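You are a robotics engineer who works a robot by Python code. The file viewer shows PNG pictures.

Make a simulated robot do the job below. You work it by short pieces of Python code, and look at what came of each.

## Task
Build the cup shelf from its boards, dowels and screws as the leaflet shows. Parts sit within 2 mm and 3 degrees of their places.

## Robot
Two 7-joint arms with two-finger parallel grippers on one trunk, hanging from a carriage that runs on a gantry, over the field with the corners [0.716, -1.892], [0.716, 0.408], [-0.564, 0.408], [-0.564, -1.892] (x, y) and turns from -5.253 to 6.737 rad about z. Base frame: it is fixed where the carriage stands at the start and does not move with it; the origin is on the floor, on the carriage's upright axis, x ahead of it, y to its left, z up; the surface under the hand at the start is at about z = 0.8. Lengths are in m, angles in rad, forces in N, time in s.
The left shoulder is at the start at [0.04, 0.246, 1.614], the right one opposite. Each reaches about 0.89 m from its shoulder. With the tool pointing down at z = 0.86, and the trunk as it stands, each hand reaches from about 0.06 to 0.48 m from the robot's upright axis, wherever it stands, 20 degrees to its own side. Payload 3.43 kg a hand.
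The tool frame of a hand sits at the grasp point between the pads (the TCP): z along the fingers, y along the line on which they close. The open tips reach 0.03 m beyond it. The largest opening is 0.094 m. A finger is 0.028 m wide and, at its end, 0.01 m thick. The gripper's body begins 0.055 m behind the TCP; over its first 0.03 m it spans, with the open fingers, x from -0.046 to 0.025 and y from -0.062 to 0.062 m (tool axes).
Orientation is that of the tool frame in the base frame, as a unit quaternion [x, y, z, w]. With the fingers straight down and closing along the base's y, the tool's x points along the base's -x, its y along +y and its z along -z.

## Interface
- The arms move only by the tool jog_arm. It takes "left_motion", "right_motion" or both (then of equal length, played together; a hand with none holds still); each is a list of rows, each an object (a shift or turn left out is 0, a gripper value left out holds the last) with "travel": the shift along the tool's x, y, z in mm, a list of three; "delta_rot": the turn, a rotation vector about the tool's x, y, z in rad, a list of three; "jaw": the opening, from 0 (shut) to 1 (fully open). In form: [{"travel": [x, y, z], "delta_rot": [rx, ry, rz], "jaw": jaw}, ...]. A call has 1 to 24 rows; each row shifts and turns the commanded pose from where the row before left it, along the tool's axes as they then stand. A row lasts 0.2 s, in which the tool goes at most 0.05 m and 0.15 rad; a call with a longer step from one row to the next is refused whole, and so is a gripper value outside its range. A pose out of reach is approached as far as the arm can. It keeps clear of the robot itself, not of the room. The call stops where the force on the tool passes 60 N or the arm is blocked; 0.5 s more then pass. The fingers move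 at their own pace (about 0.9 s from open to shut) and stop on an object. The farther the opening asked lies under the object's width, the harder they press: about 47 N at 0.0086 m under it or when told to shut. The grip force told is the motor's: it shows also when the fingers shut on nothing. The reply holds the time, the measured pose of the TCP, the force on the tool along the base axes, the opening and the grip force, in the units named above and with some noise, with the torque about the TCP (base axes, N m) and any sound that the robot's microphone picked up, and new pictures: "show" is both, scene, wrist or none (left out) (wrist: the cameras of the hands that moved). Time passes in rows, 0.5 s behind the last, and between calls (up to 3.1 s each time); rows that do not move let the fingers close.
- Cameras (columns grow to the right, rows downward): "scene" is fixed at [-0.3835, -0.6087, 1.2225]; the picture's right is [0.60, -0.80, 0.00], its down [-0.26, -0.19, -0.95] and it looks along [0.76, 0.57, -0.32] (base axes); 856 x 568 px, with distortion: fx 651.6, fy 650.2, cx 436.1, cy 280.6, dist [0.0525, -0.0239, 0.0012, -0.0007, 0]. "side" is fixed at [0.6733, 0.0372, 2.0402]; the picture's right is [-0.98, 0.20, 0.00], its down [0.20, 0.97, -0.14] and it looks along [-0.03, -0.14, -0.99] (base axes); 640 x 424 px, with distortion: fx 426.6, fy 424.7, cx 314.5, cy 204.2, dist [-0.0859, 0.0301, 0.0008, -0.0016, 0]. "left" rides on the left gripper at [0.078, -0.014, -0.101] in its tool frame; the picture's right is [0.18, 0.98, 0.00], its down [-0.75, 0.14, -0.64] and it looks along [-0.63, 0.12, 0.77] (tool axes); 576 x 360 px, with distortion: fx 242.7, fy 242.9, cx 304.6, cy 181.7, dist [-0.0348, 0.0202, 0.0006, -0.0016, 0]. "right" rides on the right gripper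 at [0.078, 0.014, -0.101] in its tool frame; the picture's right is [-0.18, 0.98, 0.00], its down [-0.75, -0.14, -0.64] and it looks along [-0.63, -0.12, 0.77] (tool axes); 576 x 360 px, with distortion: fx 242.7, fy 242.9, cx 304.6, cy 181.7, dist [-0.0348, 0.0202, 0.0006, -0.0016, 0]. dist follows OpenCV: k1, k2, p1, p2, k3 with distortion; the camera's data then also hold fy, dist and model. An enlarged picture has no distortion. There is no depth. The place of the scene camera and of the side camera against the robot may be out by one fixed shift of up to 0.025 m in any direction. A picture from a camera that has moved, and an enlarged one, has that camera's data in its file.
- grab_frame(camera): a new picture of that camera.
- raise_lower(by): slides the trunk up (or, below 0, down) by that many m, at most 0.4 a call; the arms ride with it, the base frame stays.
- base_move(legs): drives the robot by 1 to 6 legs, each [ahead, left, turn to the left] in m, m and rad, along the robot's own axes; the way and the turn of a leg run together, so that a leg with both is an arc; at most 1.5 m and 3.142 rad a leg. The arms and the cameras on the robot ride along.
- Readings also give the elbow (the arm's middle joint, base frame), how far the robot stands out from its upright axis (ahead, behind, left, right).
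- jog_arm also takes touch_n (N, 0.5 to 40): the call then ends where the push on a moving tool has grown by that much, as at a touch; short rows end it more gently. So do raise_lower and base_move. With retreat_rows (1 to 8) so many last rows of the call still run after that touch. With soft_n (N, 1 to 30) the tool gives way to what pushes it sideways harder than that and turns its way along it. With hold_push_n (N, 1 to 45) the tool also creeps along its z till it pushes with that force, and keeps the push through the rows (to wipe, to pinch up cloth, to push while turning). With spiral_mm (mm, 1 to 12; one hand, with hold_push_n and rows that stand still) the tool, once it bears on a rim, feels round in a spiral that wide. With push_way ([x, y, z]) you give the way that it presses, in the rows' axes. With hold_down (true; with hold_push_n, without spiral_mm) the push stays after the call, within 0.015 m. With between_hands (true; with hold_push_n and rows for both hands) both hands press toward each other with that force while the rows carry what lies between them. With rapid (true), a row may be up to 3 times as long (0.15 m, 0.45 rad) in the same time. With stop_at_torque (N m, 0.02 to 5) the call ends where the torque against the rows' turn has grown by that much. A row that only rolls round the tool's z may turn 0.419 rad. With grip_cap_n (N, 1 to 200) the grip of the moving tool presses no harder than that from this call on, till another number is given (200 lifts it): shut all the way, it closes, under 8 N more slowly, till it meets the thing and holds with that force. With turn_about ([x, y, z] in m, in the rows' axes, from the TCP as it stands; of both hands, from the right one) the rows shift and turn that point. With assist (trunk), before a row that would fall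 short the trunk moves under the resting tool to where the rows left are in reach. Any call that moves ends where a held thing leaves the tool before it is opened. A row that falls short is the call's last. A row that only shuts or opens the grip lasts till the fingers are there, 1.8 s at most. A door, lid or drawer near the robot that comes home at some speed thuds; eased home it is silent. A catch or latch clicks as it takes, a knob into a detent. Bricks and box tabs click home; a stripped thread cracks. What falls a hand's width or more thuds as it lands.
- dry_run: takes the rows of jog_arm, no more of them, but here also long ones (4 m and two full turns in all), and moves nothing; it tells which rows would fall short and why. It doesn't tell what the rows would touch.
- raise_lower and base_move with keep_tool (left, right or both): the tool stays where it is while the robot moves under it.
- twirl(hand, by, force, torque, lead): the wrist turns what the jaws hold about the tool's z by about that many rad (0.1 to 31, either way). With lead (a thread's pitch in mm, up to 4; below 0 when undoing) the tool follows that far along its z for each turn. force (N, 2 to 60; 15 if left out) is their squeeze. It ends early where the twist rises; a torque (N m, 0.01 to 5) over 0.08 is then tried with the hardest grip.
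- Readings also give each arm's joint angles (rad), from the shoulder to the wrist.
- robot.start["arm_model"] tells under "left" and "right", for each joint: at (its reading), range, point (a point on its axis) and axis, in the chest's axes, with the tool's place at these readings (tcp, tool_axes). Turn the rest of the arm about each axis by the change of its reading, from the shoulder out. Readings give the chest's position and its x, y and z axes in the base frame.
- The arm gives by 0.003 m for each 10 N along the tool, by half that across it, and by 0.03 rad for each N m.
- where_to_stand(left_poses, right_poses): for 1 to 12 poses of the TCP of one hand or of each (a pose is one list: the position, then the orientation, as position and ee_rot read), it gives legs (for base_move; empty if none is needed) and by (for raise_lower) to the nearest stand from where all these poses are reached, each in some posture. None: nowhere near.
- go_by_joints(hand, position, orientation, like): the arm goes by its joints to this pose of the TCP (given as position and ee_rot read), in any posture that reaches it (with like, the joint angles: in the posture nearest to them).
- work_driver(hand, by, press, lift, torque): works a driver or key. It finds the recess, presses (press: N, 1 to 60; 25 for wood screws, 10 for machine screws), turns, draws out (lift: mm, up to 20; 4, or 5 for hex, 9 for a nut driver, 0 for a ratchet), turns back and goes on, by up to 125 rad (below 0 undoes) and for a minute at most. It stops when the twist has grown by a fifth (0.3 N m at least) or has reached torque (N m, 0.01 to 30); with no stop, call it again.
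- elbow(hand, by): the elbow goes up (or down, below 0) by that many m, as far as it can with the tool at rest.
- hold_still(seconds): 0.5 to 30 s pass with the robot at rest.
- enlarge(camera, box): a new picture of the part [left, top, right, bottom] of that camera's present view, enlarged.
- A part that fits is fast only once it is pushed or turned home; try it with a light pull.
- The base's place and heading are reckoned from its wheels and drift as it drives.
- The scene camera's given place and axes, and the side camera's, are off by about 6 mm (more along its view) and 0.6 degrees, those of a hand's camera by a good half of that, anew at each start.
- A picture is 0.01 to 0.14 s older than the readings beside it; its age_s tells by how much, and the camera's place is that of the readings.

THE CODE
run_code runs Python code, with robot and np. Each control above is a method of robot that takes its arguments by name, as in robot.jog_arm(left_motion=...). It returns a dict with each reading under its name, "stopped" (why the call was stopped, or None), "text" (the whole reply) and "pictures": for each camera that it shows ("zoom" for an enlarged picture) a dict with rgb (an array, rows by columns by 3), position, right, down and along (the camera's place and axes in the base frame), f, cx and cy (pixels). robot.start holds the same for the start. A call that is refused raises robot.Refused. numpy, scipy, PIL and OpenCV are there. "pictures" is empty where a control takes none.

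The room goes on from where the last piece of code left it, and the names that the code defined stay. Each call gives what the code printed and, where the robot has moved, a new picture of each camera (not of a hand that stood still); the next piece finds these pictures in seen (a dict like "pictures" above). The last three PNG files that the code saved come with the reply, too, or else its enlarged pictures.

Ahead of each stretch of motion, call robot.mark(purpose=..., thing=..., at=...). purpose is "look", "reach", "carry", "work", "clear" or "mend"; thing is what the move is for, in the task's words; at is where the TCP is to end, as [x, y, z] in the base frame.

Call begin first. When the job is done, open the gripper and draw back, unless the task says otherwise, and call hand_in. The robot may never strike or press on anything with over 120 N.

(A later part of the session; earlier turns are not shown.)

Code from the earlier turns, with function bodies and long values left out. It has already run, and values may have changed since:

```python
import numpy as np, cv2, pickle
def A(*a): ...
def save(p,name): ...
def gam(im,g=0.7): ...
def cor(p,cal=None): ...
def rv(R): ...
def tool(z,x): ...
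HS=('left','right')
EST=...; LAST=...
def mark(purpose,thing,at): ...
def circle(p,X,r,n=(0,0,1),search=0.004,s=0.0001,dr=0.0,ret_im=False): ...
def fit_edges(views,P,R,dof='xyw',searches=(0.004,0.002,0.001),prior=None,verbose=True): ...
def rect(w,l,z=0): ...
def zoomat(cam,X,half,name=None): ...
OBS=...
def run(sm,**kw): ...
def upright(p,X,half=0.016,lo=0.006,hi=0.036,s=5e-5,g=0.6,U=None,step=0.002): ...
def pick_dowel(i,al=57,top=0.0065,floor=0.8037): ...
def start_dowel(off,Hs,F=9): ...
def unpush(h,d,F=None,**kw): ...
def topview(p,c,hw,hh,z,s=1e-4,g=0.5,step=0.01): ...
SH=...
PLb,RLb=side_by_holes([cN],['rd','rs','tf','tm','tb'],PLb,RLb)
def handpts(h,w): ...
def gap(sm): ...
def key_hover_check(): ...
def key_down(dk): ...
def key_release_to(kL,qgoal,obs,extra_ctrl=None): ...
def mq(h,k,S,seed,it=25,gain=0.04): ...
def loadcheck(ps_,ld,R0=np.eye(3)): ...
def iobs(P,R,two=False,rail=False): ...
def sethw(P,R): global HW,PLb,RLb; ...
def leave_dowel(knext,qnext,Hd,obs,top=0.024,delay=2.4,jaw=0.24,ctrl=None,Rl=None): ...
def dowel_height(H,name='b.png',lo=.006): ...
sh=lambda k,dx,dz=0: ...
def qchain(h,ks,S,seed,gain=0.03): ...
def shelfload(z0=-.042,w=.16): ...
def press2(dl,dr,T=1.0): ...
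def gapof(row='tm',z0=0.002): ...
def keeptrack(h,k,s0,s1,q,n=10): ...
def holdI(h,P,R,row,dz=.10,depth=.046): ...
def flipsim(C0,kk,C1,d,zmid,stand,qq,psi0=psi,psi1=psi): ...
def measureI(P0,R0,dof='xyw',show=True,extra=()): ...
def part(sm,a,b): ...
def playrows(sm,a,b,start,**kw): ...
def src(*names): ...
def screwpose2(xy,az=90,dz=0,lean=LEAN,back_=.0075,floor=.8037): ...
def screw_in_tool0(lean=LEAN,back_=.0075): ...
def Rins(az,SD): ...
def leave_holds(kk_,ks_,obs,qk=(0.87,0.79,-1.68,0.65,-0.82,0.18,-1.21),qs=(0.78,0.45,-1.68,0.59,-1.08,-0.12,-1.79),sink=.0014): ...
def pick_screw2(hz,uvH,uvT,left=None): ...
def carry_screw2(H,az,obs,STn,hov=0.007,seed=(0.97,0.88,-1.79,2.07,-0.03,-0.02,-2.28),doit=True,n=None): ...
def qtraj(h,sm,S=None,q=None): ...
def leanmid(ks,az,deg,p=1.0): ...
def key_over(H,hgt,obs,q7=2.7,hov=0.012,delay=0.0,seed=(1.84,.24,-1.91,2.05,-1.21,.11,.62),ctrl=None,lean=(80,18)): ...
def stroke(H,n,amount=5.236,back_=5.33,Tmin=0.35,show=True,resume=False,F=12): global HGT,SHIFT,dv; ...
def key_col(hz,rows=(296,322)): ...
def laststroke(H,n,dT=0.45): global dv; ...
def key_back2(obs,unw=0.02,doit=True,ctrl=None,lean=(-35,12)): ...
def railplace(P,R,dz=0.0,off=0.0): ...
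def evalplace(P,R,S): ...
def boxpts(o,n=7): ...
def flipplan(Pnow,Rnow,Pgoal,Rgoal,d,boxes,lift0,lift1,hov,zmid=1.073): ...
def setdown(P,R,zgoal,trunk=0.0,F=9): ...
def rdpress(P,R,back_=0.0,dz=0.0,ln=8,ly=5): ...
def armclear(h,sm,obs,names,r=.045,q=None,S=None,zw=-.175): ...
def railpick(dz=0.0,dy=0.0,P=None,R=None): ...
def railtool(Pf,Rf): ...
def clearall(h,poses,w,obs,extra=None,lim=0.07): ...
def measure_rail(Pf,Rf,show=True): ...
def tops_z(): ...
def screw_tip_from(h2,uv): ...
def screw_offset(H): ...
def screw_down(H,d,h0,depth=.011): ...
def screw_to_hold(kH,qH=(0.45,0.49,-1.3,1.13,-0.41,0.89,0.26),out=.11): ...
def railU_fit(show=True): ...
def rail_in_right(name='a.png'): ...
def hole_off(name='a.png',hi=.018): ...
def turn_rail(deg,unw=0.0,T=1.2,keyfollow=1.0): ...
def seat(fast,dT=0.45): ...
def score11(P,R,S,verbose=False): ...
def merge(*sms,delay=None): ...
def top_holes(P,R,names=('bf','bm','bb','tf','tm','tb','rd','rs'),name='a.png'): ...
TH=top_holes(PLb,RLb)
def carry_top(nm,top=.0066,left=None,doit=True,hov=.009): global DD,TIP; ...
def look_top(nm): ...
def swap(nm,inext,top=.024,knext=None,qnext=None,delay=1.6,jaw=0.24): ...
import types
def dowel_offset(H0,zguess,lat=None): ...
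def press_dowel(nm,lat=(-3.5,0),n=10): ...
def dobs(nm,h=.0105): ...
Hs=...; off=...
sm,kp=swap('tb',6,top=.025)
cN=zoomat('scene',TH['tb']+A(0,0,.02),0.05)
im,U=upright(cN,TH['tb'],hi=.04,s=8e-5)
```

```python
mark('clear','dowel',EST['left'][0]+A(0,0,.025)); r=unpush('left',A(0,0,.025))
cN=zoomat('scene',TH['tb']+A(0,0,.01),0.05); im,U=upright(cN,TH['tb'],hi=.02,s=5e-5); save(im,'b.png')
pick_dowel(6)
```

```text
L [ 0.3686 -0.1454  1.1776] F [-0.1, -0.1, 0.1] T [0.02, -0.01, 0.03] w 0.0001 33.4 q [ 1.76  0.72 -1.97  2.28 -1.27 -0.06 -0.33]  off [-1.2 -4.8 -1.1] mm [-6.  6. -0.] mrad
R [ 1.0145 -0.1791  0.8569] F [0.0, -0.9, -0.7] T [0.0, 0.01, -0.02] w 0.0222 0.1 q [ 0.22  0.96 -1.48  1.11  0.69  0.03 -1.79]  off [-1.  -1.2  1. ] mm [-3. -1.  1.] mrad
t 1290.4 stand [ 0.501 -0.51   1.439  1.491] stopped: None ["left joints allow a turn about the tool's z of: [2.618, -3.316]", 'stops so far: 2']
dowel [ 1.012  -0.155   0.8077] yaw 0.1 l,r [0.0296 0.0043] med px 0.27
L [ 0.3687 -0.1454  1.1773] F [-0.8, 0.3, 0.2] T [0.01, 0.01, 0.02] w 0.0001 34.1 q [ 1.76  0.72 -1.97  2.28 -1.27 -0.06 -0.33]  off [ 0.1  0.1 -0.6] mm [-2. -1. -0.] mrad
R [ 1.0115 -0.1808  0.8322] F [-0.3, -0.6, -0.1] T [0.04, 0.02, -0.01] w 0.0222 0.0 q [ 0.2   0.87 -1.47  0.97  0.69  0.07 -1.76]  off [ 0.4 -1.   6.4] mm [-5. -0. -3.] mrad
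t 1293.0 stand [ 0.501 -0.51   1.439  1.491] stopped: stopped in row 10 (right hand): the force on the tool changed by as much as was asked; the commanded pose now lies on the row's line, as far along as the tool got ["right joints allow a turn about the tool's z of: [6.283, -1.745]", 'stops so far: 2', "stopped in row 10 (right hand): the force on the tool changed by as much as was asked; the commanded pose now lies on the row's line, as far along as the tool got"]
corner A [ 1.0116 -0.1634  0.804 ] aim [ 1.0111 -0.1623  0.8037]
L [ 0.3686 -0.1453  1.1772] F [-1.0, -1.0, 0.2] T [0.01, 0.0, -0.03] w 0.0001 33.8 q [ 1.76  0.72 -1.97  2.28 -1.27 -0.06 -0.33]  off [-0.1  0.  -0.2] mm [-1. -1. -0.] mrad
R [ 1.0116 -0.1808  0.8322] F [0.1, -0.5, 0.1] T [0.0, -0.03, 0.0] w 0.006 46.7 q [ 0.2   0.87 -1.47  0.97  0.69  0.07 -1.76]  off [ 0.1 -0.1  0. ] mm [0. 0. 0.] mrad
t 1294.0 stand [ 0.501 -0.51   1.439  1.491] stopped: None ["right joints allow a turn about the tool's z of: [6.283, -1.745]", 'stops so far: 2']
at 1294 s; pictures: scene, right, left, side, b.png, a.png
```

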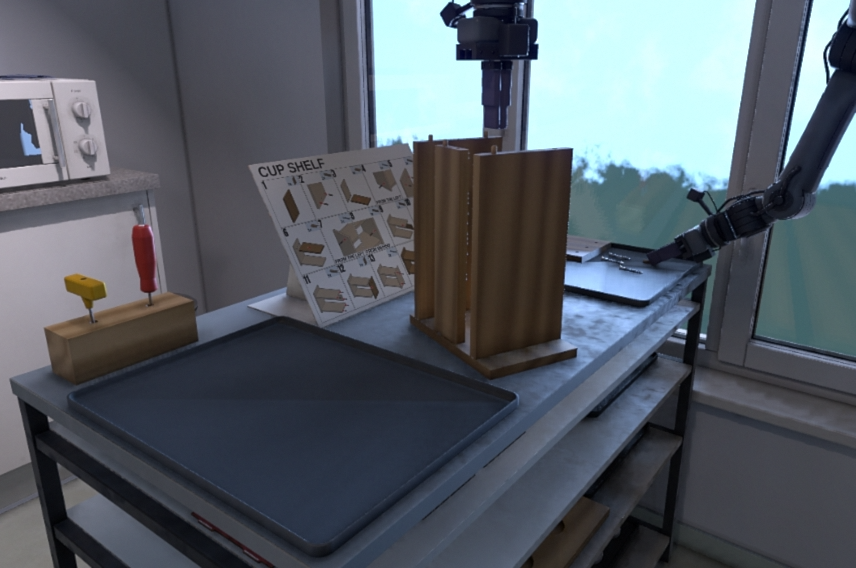

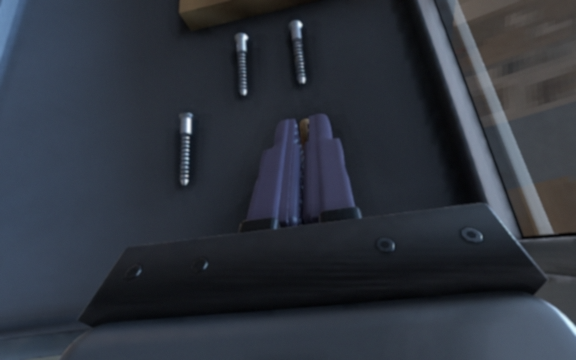

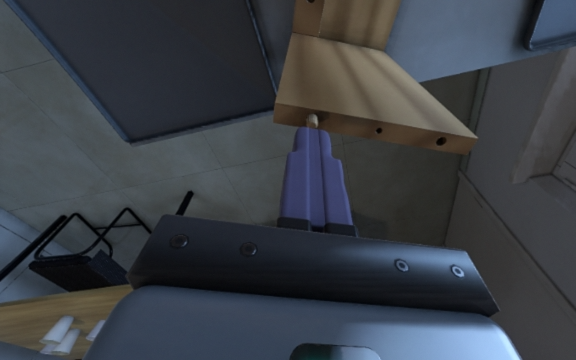

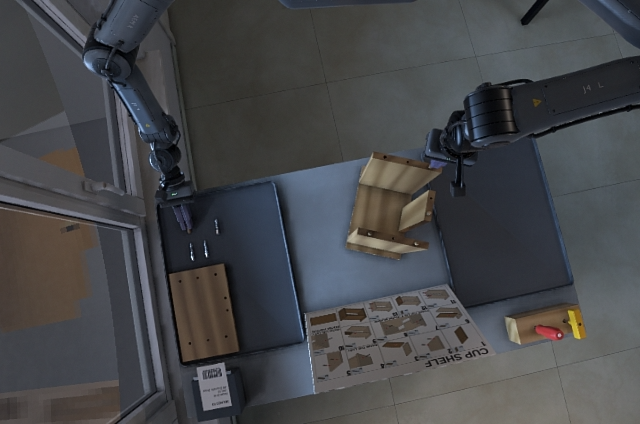

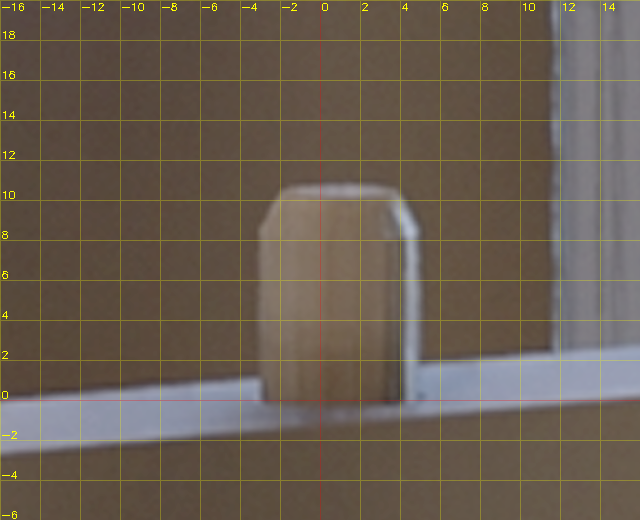

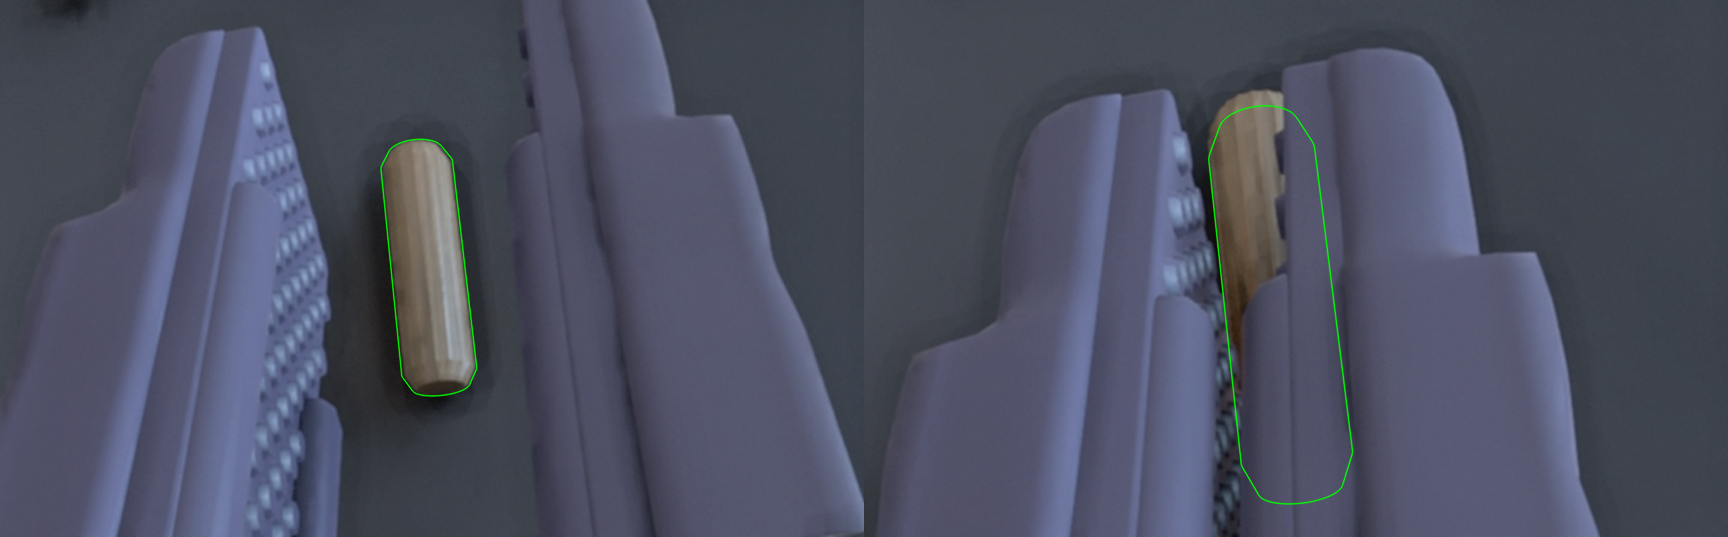

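```python
dobs('tb'); TH.update(top_holes(PLb,RLb,names=('tf','tm'))); print()
sm=carry_top('tf',top=.0056,doit=False)
g=gap(sm)
if g[0]>0.04:
    mark('carry','dowel',sm['right'][0][-1][0]-A(0,0,.015)); run(sm); off,Hs=look_top('tf')
```

```text
tf [3.32 1.14]; tm [3.22 0.87]; 
right 26 rows; margin 0.07 at 19 q end [ 0.97  0.46 -1.32  2.2  -1.23 -0.58  1.63] elbow z min 1.26
     [(0.0094, 'tips', 'table', 0), (0.0131, 'body', 'rimS', 0), (0.0191, 'tips', 'shelfT', 25), (0.0259, 'fingers', 'table', 0)]
hands apart (0.064, 25) {'shelfT': (0.02, 19)}
L [ 0.3686 -0.1453  1.177 ] F [-1.3, -0.3, -0.8] T [0.0, 0.01, 0.0] w 0.0001 33.3 q [ 1.76  0.72 -1.97  2.28 -1.27 -0.06 -0.33]  off [-0.1  0.1 -0.1] mm [-0. -0. -0.] mrad
R [ 0.4903 -0.1956  1.1646] F [-0.2, 0.3, -0.7] T [-0.05, 0.03, 0.01] w 0.006 47.6 q [ 0.97  0.46 -1.32  2.21 -1.22 -0.58  1.63]  off [ 0.2 -1.9 -0.8] mm [ 7. -1. -1.] mrad
t 1300.1 stand [ 0.501 -0.51   1.439  1.491] stopped: None ["right joints allow a turn about the tool's z of: [1.396, -4.887]", 'stops so far: 2']
scene lateral 3.1 width 7.5 v.U -0.67 tip-hole mm [-0.3786 -3.6689  9.6927]
scene hole - side hole [-0.1  1.   0. ]
at 1300 s; pictures: scene, right, side, a.png
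```

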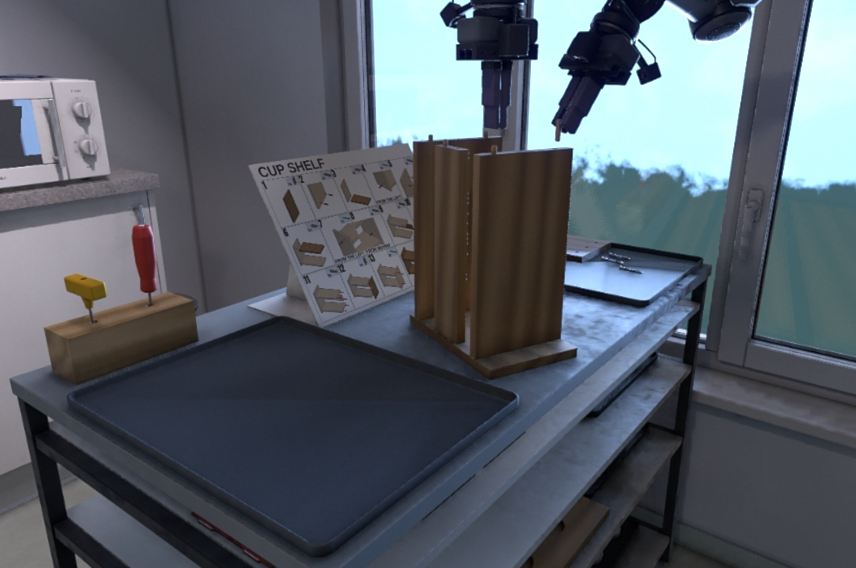

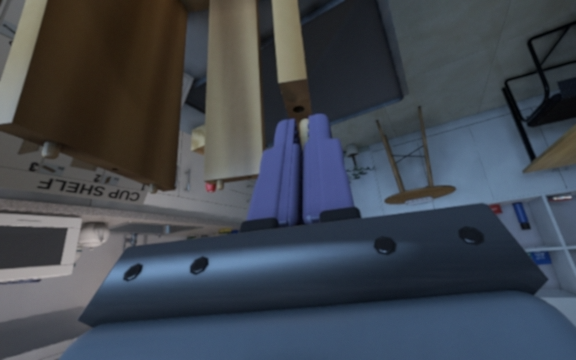

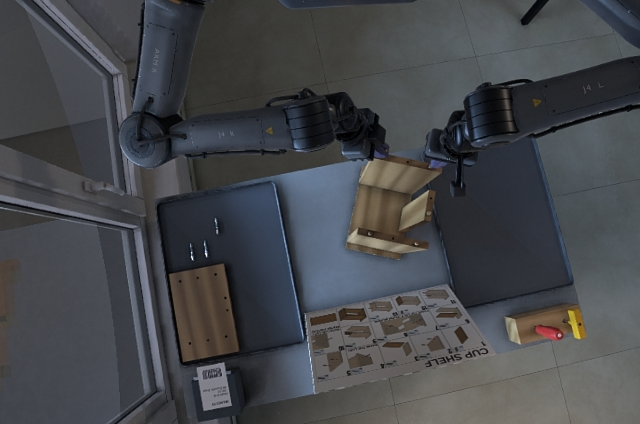

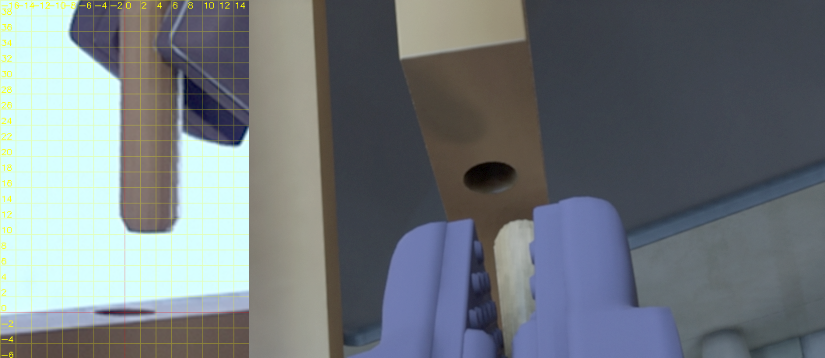

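```python
start_dowel(off*A(1,1.12,1.03),Hs,F=12)
```

```text
L [ 0.3687 -0.1453  1.177 ] F [0.8, -0.1, 0.0] T [-0.01, 0.01, -0.01] w 0.0001 33.2 q [ 1.76  0.72 -1.97  2.28 -1.27 -0.06 -0.33]  off [ 0.2  0.  -0.1] mm [-0. -0. -0.] mrad
R [ 0.4905 -0.1925  1.1457] F [2.7, -2.4, 7.2] T [0.01, 0.13, 0.02] w 0.006 46.3 q [ 0.93  0.48 -1.34  2.17 -1.15 -0.6   1.53]  off [-0.2 -1.   2.6] mm [-1.  9.  5.] mrad
t 1303.1 stand [ 0.501 -0.51   1.439  1.491] stopped: None ["right joints allow a turn about the tool's z of: [1.571, -5.061]", 'stops so far: 2']
depth by reading mm 8.9
at 1303 s; pictures: scene, right, side, a.png
```

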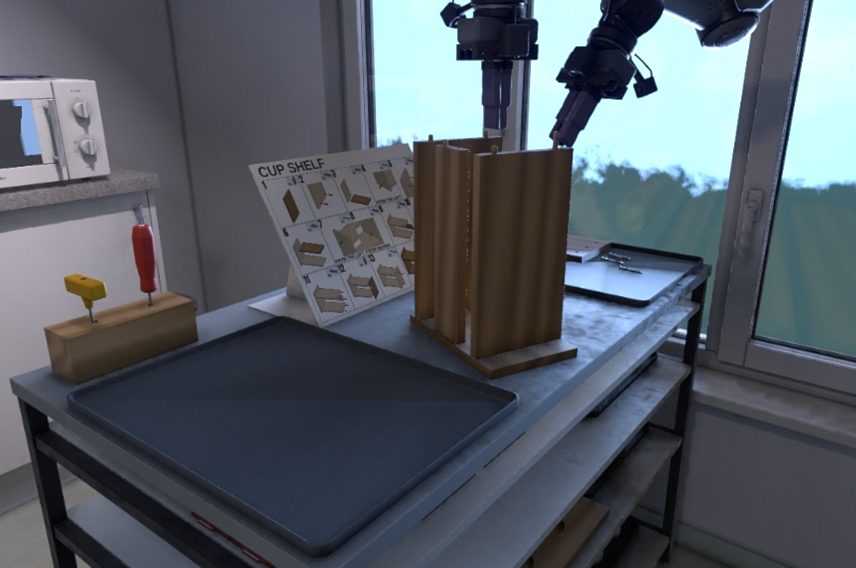

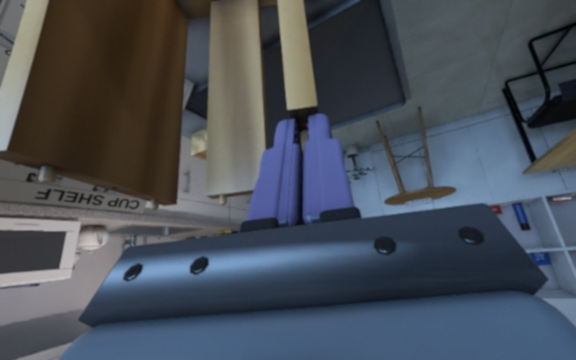

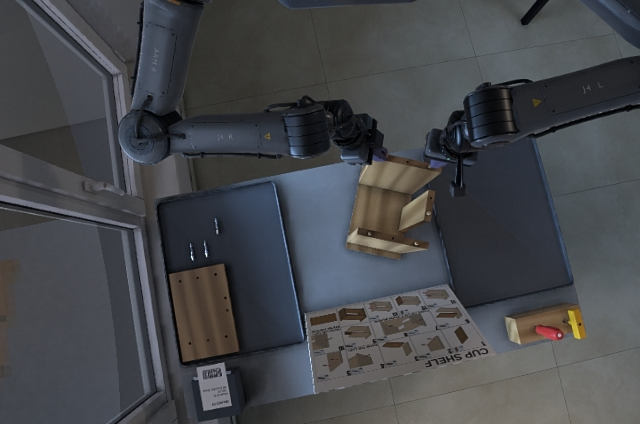

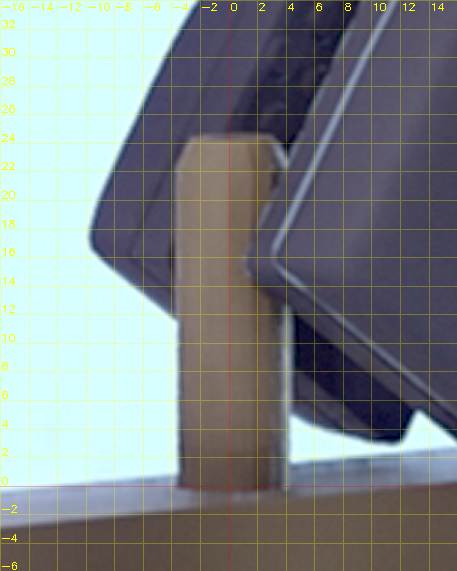

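```python
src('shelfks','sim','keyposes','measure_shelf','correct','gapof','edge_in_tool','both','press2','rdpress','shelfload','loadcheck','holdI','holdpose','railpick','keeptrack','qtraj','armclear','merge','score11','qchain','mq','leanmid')
print(HS, {k:(v.shape,v.min(0),v.max(0)) for k,v in handpts('left',0.03).items()})
```

```text
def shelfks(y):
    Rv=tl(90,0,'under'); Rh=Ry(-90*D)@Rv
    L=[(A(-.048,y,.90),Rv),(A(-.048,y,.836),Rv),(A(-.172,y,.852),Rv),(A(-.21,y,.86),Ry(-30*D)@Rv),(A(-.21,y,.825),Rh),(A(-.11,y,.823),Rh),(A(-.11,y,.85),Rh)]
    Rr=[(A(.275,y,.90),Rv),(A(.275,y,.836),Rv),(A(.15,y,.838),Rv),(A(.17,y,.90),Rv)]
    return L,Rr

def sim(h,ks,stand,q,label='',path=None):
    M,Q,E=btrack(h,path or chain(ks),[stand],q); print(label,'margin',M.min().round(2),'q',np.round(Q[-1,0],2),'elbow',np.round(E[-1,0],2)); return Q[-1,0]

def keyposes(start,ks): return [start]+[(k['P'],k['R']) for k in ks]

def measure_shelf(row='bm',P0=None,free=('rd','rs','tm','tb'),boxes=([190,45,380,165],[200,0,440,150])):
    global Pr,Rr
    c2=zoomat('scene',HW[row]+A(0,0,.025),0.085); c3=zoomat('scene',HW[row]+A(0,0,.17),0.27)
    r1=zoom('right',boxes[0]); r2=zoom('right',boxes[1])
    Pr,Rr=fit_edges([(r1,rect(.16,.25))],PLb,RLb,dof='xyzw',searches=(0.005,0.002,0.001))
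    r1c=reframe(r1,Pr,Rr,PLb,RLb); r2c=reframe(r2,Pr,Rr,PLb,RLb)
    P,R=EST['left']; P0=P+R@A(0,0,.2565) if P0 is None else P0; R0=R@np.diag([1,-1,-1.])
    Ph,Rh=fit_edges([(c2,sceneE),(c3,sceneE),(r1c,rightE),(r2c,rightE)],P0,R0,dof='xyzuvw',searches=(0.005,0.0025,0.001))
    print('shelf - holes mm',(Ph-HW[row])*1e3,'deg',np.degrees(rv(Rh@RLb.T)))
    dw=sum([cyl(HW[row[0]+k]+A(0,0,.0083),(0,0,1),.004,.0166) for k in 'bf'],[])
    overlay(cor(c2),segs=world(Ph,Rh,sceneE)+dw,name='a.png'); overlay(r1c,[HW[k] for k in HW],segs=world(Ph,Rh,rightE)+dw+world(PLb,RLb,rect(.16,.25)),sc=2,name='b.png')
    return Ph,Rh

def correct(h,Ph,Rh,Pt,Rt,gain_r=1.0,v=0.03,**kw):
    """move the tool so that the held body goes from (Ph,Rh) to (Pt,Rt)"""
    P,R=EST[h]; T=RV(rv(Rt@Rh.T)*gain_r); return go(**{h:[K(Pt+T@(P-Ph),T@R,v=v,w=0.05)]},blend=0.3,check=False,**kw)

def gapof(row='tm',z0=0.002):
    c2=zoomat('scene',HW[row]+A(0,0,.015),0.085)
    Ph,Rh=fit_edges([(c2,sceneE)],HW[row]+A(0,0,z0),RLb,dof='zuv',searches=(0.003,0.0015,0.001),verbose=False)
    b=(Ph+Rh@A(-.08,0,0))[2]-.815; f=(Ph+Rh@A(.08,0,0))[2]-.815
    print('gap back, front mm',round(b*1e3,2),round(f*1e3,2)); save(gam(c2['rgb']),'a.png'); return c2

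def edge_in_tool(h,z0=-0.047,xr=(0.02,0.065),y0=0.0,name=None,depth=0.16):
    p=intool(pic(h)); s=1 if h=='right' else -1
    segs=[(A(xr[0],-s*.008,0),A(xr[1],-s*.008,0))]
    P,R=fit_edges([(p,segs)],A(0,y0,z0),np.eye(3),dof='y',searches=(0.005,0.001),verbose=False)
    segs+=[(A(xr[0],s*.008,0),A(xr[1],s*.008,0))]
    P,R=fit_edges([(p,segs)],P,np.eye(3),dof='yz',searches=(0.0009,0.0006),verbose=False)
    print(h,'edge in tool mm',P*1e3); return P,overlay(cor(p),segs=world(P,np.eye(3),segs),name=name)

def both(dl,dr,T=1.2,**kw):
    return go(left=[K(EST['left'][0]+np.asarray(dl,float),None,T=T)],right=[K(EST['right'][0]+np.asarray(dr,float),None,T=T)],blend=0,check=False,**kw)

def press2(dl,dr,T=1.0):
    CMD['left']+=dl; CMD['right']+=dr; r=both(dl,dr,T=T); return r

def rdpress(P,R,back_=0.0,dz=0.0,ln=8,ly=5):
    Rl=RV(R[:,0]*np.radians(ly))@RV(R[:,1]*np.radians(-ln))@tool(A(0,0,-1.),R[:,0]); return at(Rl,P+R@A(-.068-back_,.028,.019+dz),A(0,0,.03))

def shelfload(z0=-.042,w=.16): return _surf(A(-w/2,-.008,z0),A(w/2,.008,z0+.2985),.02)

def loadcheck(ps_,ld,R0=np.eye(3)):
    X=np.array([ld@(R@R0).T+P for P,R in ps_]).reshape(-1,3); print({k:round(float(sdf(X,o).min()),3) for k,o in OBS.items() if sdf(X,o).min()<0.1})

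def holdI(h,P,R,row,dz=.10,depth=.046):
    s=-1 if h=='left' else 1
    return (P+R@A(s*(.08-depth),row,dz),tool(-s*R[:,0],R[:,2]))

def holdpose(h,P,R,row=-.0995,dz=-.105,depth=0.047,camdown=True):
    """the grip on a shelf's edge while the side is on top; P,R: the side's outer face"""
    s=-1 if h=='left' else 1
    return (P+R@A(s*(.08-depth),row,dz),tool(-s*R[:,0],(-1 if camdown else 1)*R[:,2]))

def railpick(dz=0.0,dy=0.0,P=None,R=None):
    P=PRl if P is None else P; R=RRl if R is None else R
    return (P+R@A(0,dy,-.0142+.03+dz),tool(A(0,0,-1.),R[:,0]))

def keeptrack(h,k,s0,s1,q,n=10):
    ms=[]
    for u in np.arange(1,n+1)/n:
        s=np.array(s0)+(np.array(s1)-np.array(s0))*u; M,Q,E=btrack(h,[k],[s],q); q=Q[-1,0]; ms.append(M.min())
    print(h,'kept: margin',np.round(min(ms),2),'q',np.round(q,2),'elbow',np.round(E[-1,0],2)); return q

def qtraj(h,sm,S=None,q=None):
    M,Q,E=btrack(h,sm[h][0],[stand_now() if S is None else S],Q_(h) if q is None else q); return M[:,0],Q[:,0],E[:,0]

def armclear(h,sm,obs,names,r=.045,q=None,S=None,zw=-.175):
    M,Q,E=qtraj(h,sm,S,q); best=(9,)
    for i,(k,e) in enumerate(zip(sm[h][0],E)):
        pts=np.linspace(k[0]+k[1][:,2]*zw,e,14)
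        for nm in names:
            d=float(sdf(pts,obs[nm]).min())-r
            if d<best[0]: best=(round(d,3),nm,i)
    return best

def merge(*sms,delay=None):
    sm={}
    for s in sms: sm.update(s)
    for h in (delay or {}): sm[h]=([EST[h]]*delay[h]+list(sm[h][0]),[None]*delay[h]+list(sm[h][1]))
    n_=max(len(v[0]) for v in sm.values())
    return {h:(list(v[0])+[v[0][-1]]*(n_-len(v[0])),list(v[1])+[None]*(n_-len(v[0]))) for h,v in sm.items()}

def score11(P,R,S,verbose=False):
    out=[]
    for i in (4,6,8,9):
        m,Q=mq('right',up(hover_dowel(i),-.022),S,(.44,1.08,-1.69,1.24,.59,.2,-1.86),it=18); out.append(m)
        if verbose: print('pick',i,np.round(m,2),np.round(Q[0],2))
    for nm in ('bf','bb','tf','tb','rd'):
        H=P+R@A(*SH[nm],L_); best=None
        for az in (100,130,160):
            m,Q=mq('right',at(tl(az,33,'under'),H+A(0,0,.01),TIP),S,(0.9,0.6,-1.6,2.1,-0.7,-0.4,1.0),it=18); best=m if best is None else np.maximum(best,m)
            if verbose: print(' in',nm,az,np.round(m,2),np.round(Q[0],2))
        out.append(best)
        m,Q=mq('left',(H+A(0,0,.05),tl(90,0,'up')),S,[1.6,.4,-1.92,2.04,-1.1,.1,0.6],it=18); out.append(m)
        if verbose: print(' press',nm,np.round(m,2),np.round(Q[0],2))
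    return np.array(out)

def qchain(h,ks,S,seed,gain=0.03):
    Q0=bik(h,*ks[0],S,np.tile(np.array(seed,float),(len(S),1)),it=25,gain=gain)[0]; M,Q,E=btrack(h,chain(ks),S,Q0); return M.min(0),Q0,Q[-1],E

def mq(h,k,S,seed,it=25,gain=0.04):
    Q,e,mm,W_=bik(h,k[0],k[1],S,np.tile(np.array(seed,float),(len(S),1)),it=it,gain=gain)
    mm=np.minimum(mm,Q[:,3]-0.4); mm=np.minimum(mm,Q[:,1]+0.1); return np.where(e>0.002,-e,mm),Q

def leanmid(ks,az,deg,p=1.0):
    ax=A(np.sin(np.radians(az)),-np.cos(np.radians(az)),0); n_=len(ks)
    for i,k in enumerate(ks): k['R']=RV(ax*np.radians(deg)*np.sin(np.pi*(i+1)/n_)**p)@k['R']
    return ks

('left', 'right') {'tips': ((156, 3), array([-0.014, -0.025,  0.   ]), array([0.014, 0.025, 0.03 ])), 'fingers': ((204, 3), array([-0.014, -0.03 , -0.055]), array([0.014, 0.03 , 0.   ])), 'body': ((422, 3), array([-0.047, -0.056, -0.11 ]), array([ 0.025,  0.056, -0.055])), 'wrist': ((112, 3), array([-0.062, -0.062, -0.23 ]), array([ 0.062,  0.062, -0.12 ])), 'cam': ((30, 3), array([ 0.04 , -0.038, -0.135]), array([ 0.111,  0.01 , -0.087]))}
at 1303 s; pictures: none, as the robot has not moved
```

```python
sz=zoomat('side',A(1.0,0.09,0.82),0.19); save(cv2.resize(gam(sz['rgb']),None,fx=1.6,fy=1.6,interpolation=cv2.INTER_CUBIC),'a.png')
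cz=zoomat('scene',A(1.0,0.03,0.82),0.2); save(gam(cz['rgb']),'b.png')
import inspect
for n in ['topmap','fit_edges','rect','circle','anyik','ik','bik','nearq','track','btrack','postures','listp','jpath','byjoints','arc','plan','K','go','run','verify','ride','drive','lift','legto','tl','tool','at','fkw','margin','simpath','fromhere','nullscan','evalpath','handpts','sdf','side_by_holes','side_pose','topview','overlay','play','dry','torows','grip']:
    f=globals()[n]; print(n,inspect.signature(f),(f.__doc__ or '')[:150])
print(LAST['text'][-900:])
```

```text
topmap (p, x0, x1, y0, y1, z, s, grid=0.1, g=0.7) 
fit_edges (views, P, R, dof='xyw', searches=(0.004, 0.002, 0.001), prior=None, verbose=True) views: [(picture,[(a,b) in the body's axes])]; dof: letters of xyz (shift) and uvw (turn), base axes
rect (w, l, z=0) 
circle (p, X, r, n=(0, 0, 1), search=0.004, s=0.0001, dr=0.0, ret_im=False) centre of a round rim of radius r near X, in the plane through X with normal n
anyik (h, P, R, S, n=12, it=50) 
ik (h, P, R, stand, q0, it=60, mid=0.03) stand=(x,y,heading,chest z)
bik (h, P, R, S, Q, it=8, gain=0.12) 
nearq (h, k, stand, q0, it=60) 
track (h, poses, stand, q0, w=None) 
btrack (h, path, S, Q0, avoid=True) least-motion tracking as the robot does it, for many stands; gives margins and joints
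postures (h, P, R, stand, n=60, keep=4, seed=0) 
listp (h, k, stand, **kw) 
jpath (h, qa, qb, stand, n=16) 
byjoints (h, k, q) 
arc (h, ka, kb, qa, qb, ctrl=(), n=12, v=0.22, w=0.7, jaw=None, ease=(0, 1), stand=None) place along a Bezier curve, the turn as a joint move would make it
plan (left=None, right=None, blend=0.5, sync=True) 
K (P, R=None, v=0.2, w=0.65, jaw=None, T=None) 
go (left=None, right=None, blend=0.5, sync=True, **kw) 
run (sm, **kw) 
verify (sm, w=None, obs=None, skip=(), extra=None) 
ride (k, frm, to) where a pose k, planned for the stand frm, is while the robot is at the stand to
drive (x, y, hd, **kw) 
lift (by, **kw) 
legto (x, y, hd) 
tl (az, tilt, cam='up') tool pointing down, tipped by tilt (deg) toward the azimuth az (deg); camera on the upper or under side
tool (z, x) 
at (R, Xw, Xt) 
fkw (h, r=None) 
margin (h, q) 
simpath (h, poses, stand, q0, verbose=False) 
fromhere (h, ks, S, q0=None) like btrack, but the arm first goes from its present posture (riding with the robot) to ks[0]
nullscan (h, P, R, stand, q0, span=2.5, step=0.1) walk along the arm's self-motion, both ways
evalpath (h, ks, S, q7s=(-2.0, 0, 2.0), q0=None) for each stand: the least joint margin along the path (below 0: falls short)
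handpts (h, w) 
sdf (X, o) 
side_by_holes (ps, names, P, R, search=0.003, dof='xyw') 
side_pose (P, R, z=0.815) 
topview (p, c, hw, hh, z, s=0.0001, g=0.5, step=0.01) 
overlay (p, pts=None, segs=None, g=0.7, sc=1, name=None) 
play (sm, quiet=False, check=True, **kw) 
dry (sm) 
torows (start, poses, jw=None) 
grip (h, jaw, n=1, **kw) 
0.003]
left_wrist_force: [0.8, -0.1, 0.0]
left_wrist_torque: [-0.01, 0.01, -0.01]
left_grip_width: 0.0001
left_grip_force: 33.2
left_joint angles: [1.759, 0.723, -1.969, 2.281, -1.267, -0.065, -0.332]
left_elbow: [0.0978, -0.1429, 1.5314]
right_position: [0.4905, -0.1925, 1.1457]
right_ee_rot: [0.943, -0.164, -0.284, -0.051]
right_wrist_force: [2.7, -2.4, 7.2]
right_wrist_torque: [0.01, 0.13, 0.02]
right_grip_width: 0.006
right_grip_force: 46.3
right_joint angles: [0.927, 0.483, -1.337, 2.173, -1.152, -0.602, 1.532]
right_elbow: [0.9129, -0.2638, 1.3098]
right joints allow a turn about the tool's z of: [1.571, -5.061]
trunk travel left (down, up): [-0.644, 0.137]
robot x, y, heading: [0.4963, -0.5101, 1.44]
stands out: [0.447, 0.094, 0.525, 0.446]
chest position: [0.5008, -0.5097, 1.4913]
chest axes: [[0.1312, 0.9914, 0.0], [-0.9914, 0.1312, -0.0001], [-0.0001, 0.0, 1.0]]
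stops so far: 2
at 1303 s; pictures: a.png, b.png
```

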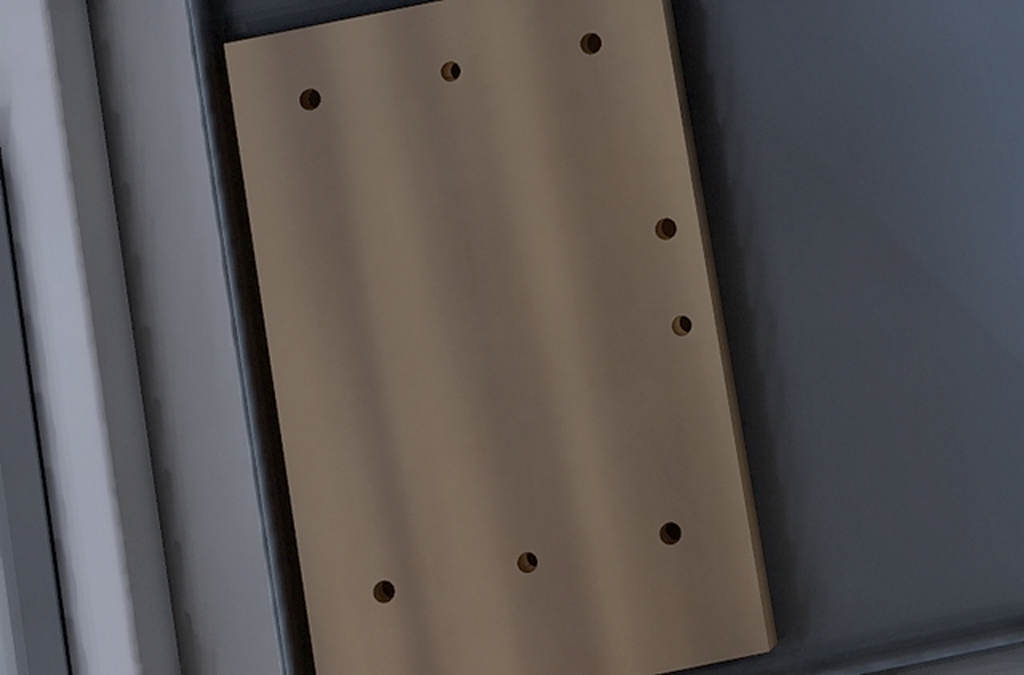

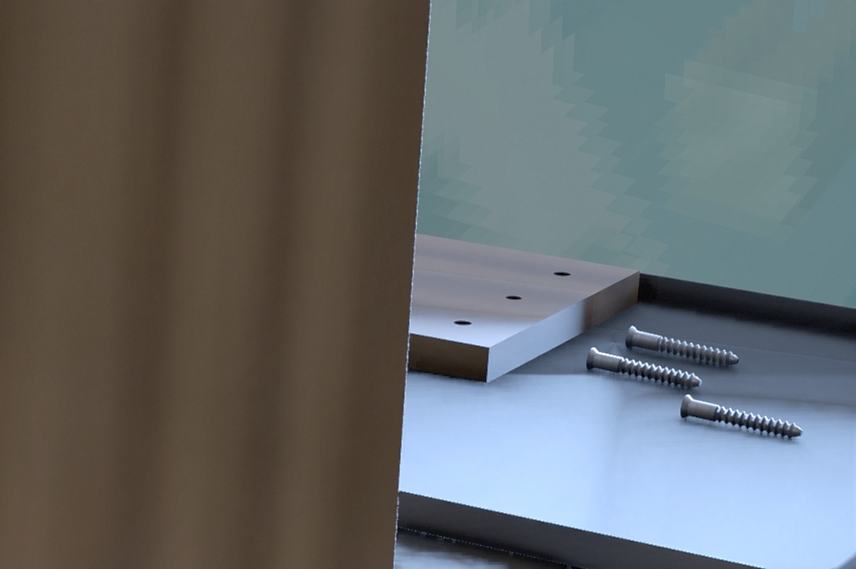

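```python
print(OBS.keys())
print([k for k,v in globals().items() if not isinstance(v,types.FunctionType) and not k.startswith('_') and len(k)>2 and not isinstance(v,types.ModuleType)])
print(robot.start.keys())
am=robot.start['arm_model']; print(am['left'])
print(robot.start['text'][:1500])
```

```text
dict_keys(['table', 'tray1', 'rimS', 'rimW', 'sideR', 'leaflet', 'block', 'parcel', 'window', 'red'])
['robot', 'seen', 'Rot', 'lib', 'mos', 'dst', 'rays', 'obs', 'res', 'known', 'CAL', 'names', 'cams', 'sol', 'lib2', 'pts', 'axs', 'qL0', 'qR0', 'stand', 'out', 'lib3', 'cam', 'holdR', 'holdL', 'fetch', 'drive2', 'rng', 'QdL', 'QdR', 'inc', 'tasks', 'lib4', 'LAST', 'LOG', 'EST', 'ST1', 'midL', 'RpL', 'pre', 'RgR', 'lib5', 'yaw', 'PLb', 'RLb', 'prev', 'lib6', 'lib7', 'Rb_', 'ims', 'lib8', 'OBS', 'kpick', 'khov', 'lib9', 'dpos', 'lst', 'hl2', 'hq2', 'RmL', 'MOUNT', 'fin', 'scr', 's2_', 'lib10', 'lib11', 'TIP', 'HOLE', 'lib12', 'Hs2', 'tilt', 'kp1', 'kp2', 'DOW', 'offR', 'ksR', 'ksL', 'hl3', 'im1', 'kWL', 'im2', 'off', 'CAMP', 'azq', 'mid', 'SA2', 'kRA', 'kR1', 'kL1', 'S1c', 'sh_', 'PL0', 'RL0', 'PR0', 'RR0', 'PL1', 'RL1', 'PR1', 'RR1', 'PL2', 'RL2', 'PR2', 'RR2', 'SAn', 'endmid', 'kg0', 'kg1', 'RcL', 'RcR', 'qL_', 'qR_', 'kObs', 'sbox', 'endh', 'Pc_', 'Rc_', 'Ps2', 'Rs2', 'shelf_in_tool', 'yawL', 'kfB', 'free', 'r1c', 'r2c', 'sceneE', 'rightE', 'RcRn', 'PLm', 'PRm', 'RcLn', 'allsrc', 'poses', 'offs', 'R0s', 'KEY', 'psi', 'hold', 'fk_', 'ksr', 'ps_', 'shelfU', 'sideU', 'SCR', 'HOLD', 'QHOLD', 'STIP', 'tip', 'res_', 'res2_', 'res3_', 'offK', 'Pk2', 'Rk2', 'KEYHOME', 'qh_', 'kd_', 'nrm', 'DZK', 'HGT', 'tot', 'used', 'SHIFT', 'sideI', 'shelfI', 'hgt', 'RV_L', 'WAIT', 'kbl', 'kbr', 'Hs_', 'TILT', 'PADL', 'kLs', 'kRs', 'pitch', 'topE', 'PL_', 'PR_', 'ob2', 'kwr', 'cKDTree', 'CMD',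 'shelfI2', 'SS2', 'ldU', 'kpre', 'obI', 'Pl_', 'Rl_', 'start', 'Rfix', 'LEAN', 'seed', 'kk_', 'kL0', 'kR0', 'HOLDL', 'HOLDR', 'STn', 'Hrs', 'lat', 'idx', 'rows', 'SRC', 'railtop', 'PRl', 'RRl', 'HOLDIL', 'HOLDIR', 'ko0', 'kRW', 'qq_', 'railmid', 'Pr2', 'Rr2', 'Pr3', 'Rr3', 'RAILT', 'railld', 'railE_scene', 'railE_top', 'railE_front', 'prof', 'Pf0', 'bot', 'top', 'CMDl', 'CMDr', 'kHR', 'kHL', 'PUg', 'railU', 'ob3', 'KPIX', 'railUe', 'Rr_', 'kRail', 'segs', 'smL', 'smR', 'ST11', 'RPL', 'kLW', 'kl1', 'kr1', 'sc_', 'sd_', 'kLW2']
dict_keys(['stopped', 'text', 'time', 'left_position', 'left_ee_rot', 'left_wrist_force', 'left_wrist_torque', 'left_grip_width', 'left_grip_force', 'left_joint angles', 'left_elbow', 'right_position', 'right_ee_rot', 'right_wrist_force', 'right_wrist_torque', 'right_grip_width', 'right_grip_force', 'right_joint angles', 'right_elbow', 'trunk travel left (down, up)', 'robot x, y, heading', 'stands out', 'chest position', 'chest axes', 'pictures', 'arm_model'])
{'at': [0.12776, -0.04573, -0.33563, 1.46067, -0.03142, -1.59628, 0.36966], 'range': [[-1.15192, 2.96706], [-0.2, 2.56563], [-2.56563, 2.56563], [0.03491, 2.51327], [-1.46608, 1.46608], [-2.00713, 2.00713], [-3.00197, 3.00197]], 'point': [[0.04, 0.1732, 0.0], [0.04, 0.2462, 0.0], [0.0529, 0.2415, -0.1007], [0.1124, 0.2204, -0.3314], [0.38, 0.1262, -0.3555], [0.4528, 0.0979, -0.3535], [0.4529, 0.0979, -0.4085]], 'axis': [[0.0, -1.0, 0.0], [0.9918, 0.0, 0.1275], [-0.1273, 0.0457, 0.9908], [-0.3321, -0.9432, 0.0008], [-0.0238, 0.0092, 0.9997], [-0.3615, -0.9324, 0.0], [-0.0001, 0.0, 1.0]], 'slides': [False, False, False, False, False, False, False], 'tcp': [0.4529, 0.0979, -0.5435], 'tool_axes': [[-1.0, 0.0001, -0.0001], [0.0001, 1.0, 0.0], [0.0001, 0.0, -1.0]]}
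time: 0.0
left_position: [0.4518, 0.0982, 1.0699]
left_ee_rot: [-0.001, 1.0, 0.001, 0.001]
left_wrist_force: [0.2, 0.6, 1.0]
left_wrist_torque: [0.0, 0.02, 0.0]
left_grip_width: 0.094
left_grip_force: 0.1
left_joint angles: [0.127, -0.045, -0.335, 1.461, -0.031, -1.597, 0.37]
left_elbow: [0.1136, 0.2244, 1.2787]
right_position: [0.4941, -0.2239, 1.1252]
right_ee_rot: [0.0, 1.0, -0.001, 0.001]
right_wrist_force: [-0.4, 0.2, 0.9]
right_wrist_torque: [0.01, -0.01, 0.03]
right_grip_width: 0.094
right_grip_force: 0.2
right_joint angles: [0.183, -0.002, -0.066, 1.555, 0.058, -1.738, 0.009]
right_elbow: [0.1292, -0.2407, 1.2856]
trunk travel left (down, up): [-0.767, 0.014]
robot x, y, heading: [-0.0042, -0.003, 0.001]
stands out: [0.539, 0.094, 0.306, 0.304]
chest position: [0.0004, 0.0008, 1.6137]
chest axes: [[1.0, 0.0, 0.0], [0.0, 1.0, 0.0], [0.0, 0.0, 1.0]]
at 1303 s; pictures: none, as the robot has not moved
```

```python
sz=zoomat('side',A(1.0,0.0925,0.82),0.23)
PSR,RSR=fit_edges([(sz,rect(.16,.25))],A(1.0095,.0925,.8197),np.eye(3),dof='xyw')
print(PSR,np.degrees(rv(RSR)))
# side R's own frame B: origin at the inner face's centre, axes as x',y',z when assembled (inner face down)
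RB0=RSR@np.diag([1,-1,-1.]); PB0=PSR
for nm in SH:
    X=PB0+RB0@A(*SH[nm],0); c=circle(sz,X,.004 if nm not in('bm','tm','rs') else .0035,search=.003); print(nm,np.round(RB0.T@(c-X)*1e3,2)[:2],end='; ')
s2=zoomat('side',A(1.08,0.0,0.8145),0.06)
im=topview(cor(s2),A(1.085,0.0,0),.03,.04,.8145,s=1e-4); save(im,'a.png')
c2=zoomat('scene',A(1.09,-0.04,0.81),0.04); save(gam(c2['rgb']),'b.png')
```

```text
fit [1.0095 0.0927 0.8197] rpy [ 0.    0.   -0.08] n 123 inl 0.68 med px 0.65
[1.0095 0.0927 0.8197] [ 0.      0.     -0.0834]
bf [0.  0.2]; bm [-0.2  0.2]; bb [-0.5  0.1]; rd [-0.4  0.4]; rs [-0.4  0.3]; tf [0.1 0.6]; tm [-0.1  0.5]; tb [-0.3  0.6];
at 1303 s; pictures: a.png, b.png
```

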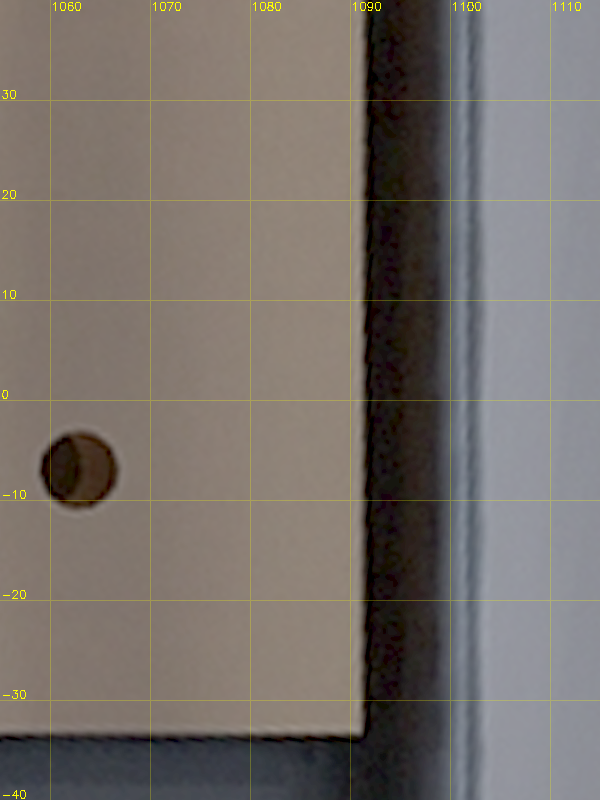

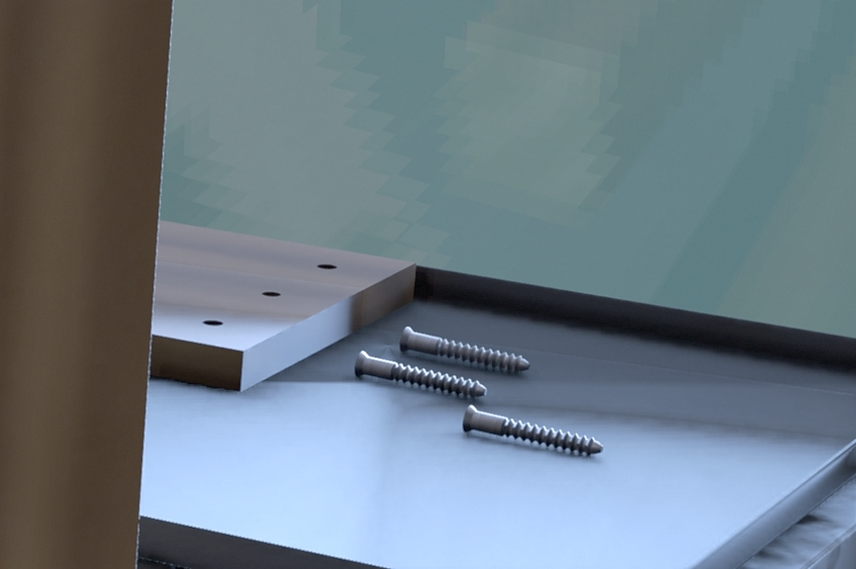

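```python
XR=1.0975
def tb(th,s,h,y):
    t=np.radians(th); u=A(-np.cos(t),0,np.sin(t)); n=A(np.sin(t),0,np.cos(t))
    return A(XR-.0108*np.tan(t),y,.8037)+s*u+h*n
def scoop(th,y=.1405,sg=1,depth=.047):
    t=np.radians(th); return (tb(th,.16-depth,.008,y),tool(A(np.cos(t),0,-np.sin(t)),A(0,sg,0)))
def prypose(th,y=.015,tilt=15,h=.006,dx=0):
    t=np.radians(tilt); z=A(np.sin(t),0,-np.cos(t)); R=tool(z,A(0,-1,0)); f=A(np.cos(t),0,np.sin(t))
    return (tb(th,.16,h,y)+A(dx,0,0)-z*.03-f*.010,R)
S=np.array([(x,y,np.radians(hd),c) for x in (.45,.5,.55,.6,.65,.7) for y in np.arange(-.3,.21,.05) for hd in (-15,0,15,30,45,60) for c in (1.38,1.45,1.52)])
print(S.shape)
import time; t0=time.time()
resL={}
for sg in (1,-1):
    best_=np.full(len(S),-9.); bq=np.zeros((len(S),7))
    for sd in ((.3,.3,-.3,1.2,0,0,-1.5*sg),(.3,.3,-.3,1.2,0,0,1.5*sg),(.5,.8,-1.2,1.2,.5,0,-1.5*sg),(.5,.8,-1.2,1.2,.5,0,1.5*sg)):
        m,Q=mq('left',scoop(25,sg=sg),S,sd,it=20); b=m>best_; best_[b]=m[b]; bq[b]=Q[b]
    resL[sg]=(best_,bq); print(sg,(best_>.2).sum(),time.time()-t0)
resR={}
for tilt in (0,20):
    m0,Q0=mq('right',prypose(0,tilt=tilt),S,(.5,.3,-.3,1.2,0,-.8,1.5),it=20); m1,Q1=mq('right',prypose(0,tilt=tilt),S,(.5,.3,-.3,1.2,0,-.8,-1.5),it=20)
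    resR[tilt]=(np.maximum(m0,m1),np.where((m0>m1)[:,None],Q0,Q1)); print(tilt,(resR[tilt][0]>.2).sum())
for sg in (1,-1):
  for tilt in (0,20):
    sc=np.minimum(resL[sg][0],resR[tilt][0]); print('sg',sg,'tilt',tilt,(sc>.2).sum())
    for i in np.argsort(-sc)[:4]: print('  ',S[i,:2],round(np.degrees(S[i,2])),S[i,3],round(sc[i],2),np.round(resL[sg][1][i],2),np.round(resR[tilt][1][i],2))
```

```text
(1188, 4)
1 646 1.0442328453063965
-1 607 1.9290266036987305
0 573
20 788
sg 1 tilt 0 181
   [ 0.7  -0.05] 45 1.38 0.45 [ 0.18  0.43 -1.4   1.66  0.44 -0.29 -1.17] [-0.32  0.37 -0.86  2.04  0.81 -1.55 -0.68]
   [ 0.7 -0. ] 30 1.38 0.45 [-0.03  0.42 -1.3   1.71  0.7  -0.29 -1.3 ] [-0.31  0.38 -0.87  2.04  0.65 -1.56 -0.77]
   [ 0.7 -0. ] 30 1.45 0.45 [ 0.27  0.35 -1.76  1.38  0.92 -0.32 -0.92] [-0.05  0.47 -0.87  1.78 -0.94 -1.25  0.8 ]
   [ 0.7 -0.1] 45 1.45 0.45 [ 0.26  0.41 -1.45  1.37  0.42 -0.09 -1.  ] [-0.02  0.35 -0.78  1.68 -1.   -1.29  1.  ]
sg 1 tilt 20 297
   [ 0.7  -0.05] 30 1.45 0.52 [ 0.32  0.45 -1.76  1.42  0.87 -0.3  -0.85] [ 0.32  0.42 -1.62  1.71  0.   -1.45  0.54]
   [ 0.65 -0.  ] 15 1.38 0.51 [-0.04  0.44 -1.23  1.7   0.86 -0.34 -1.24] [ 0.28  0.5  -1.35  1.92 -0.41 -1.49  0.46]
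   [ 0.6 -0. ] 15 1.38 0.5 [ 0.1   0.4  -1.26  1.61  0.81 -0.41 -1.15] [ 0.26  0.47 -1.16  1.85 -0.62 -1.44  0.49]
   [ 0.7 -0.1] 45 1.45 0.5 [ 0.26  0.41 -1.45  1.37  0.42 -0.09 -1.  ] [ 0.24  0.43 -1.42  1.69 -0.24 -1.5   0.84]
sg -1 tilt 0 156
   [ 0.7  -0.05] 45 1.38 0.45 [ 0.07  0.41 -1.24  1.66  0.35 -0.26  1.87] [-0.32  0.37 -0.86  2.04  0.81 -1.55 -0.68]
   [ 0.7 -0. ] 30 1.38 0.45 [-0.07  0.41 -1.24  1.72  0.66 -0.27  1.8 ] [-0.31  0.38 -0.87  2.04  0.65 -1.56 -0.77]
   [ 0.7 -0.1] 45 1.45 0.45 [ 0.11  0.37 -1.19  1.38  0.27 -0.04  1.97] [-0.02  0.35 -0.78  1.68 -1.   -1.29  1.  ]
   [0.7  0.05] 15 1.38 0.44 [-0.2   0.34 -1.21  1.71  0.92 -0.23  1.74] [-0.32  0.35 -0.82  2.03  0.46 -1.56 -0.89]
sg -1 tilt 20 262
   [ 0.65 -0.  ] 15 1.38 0.51 [-0.1   0.42 -1.14  1.71  0.8  -0.31  1.86] [ 0.28  0.5  -1.35  1.92 -0.41 -1.49  0.46]
   [ 0.7  -0.05] 30 1.45 0.51 [-0.04  0.41 -1.17  1.47  0.55 -0.09  1.96] [ 0.32  0.42 -1.62  1.71  0.   -1.45  0.54]
   [ 0.7 -0. ] 15 1.45 0.47 [-0.18  0.37 -1.15  1.49  0.82 -0.1   1.95] [ 0.35  0.43 -1.73  1.72  0.22 -1.38  0.18]
   [ 0.7 -0.1] 45 1.45 0.47 [ 0.11  0.37 -1.19  1.38  0.27 -0.04  1.97] [ 0.24  0.43 -1.42  1.69 -0.24 -1.5   0.84]
at 1303 s; pictures: none, as the robot has not moved
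```

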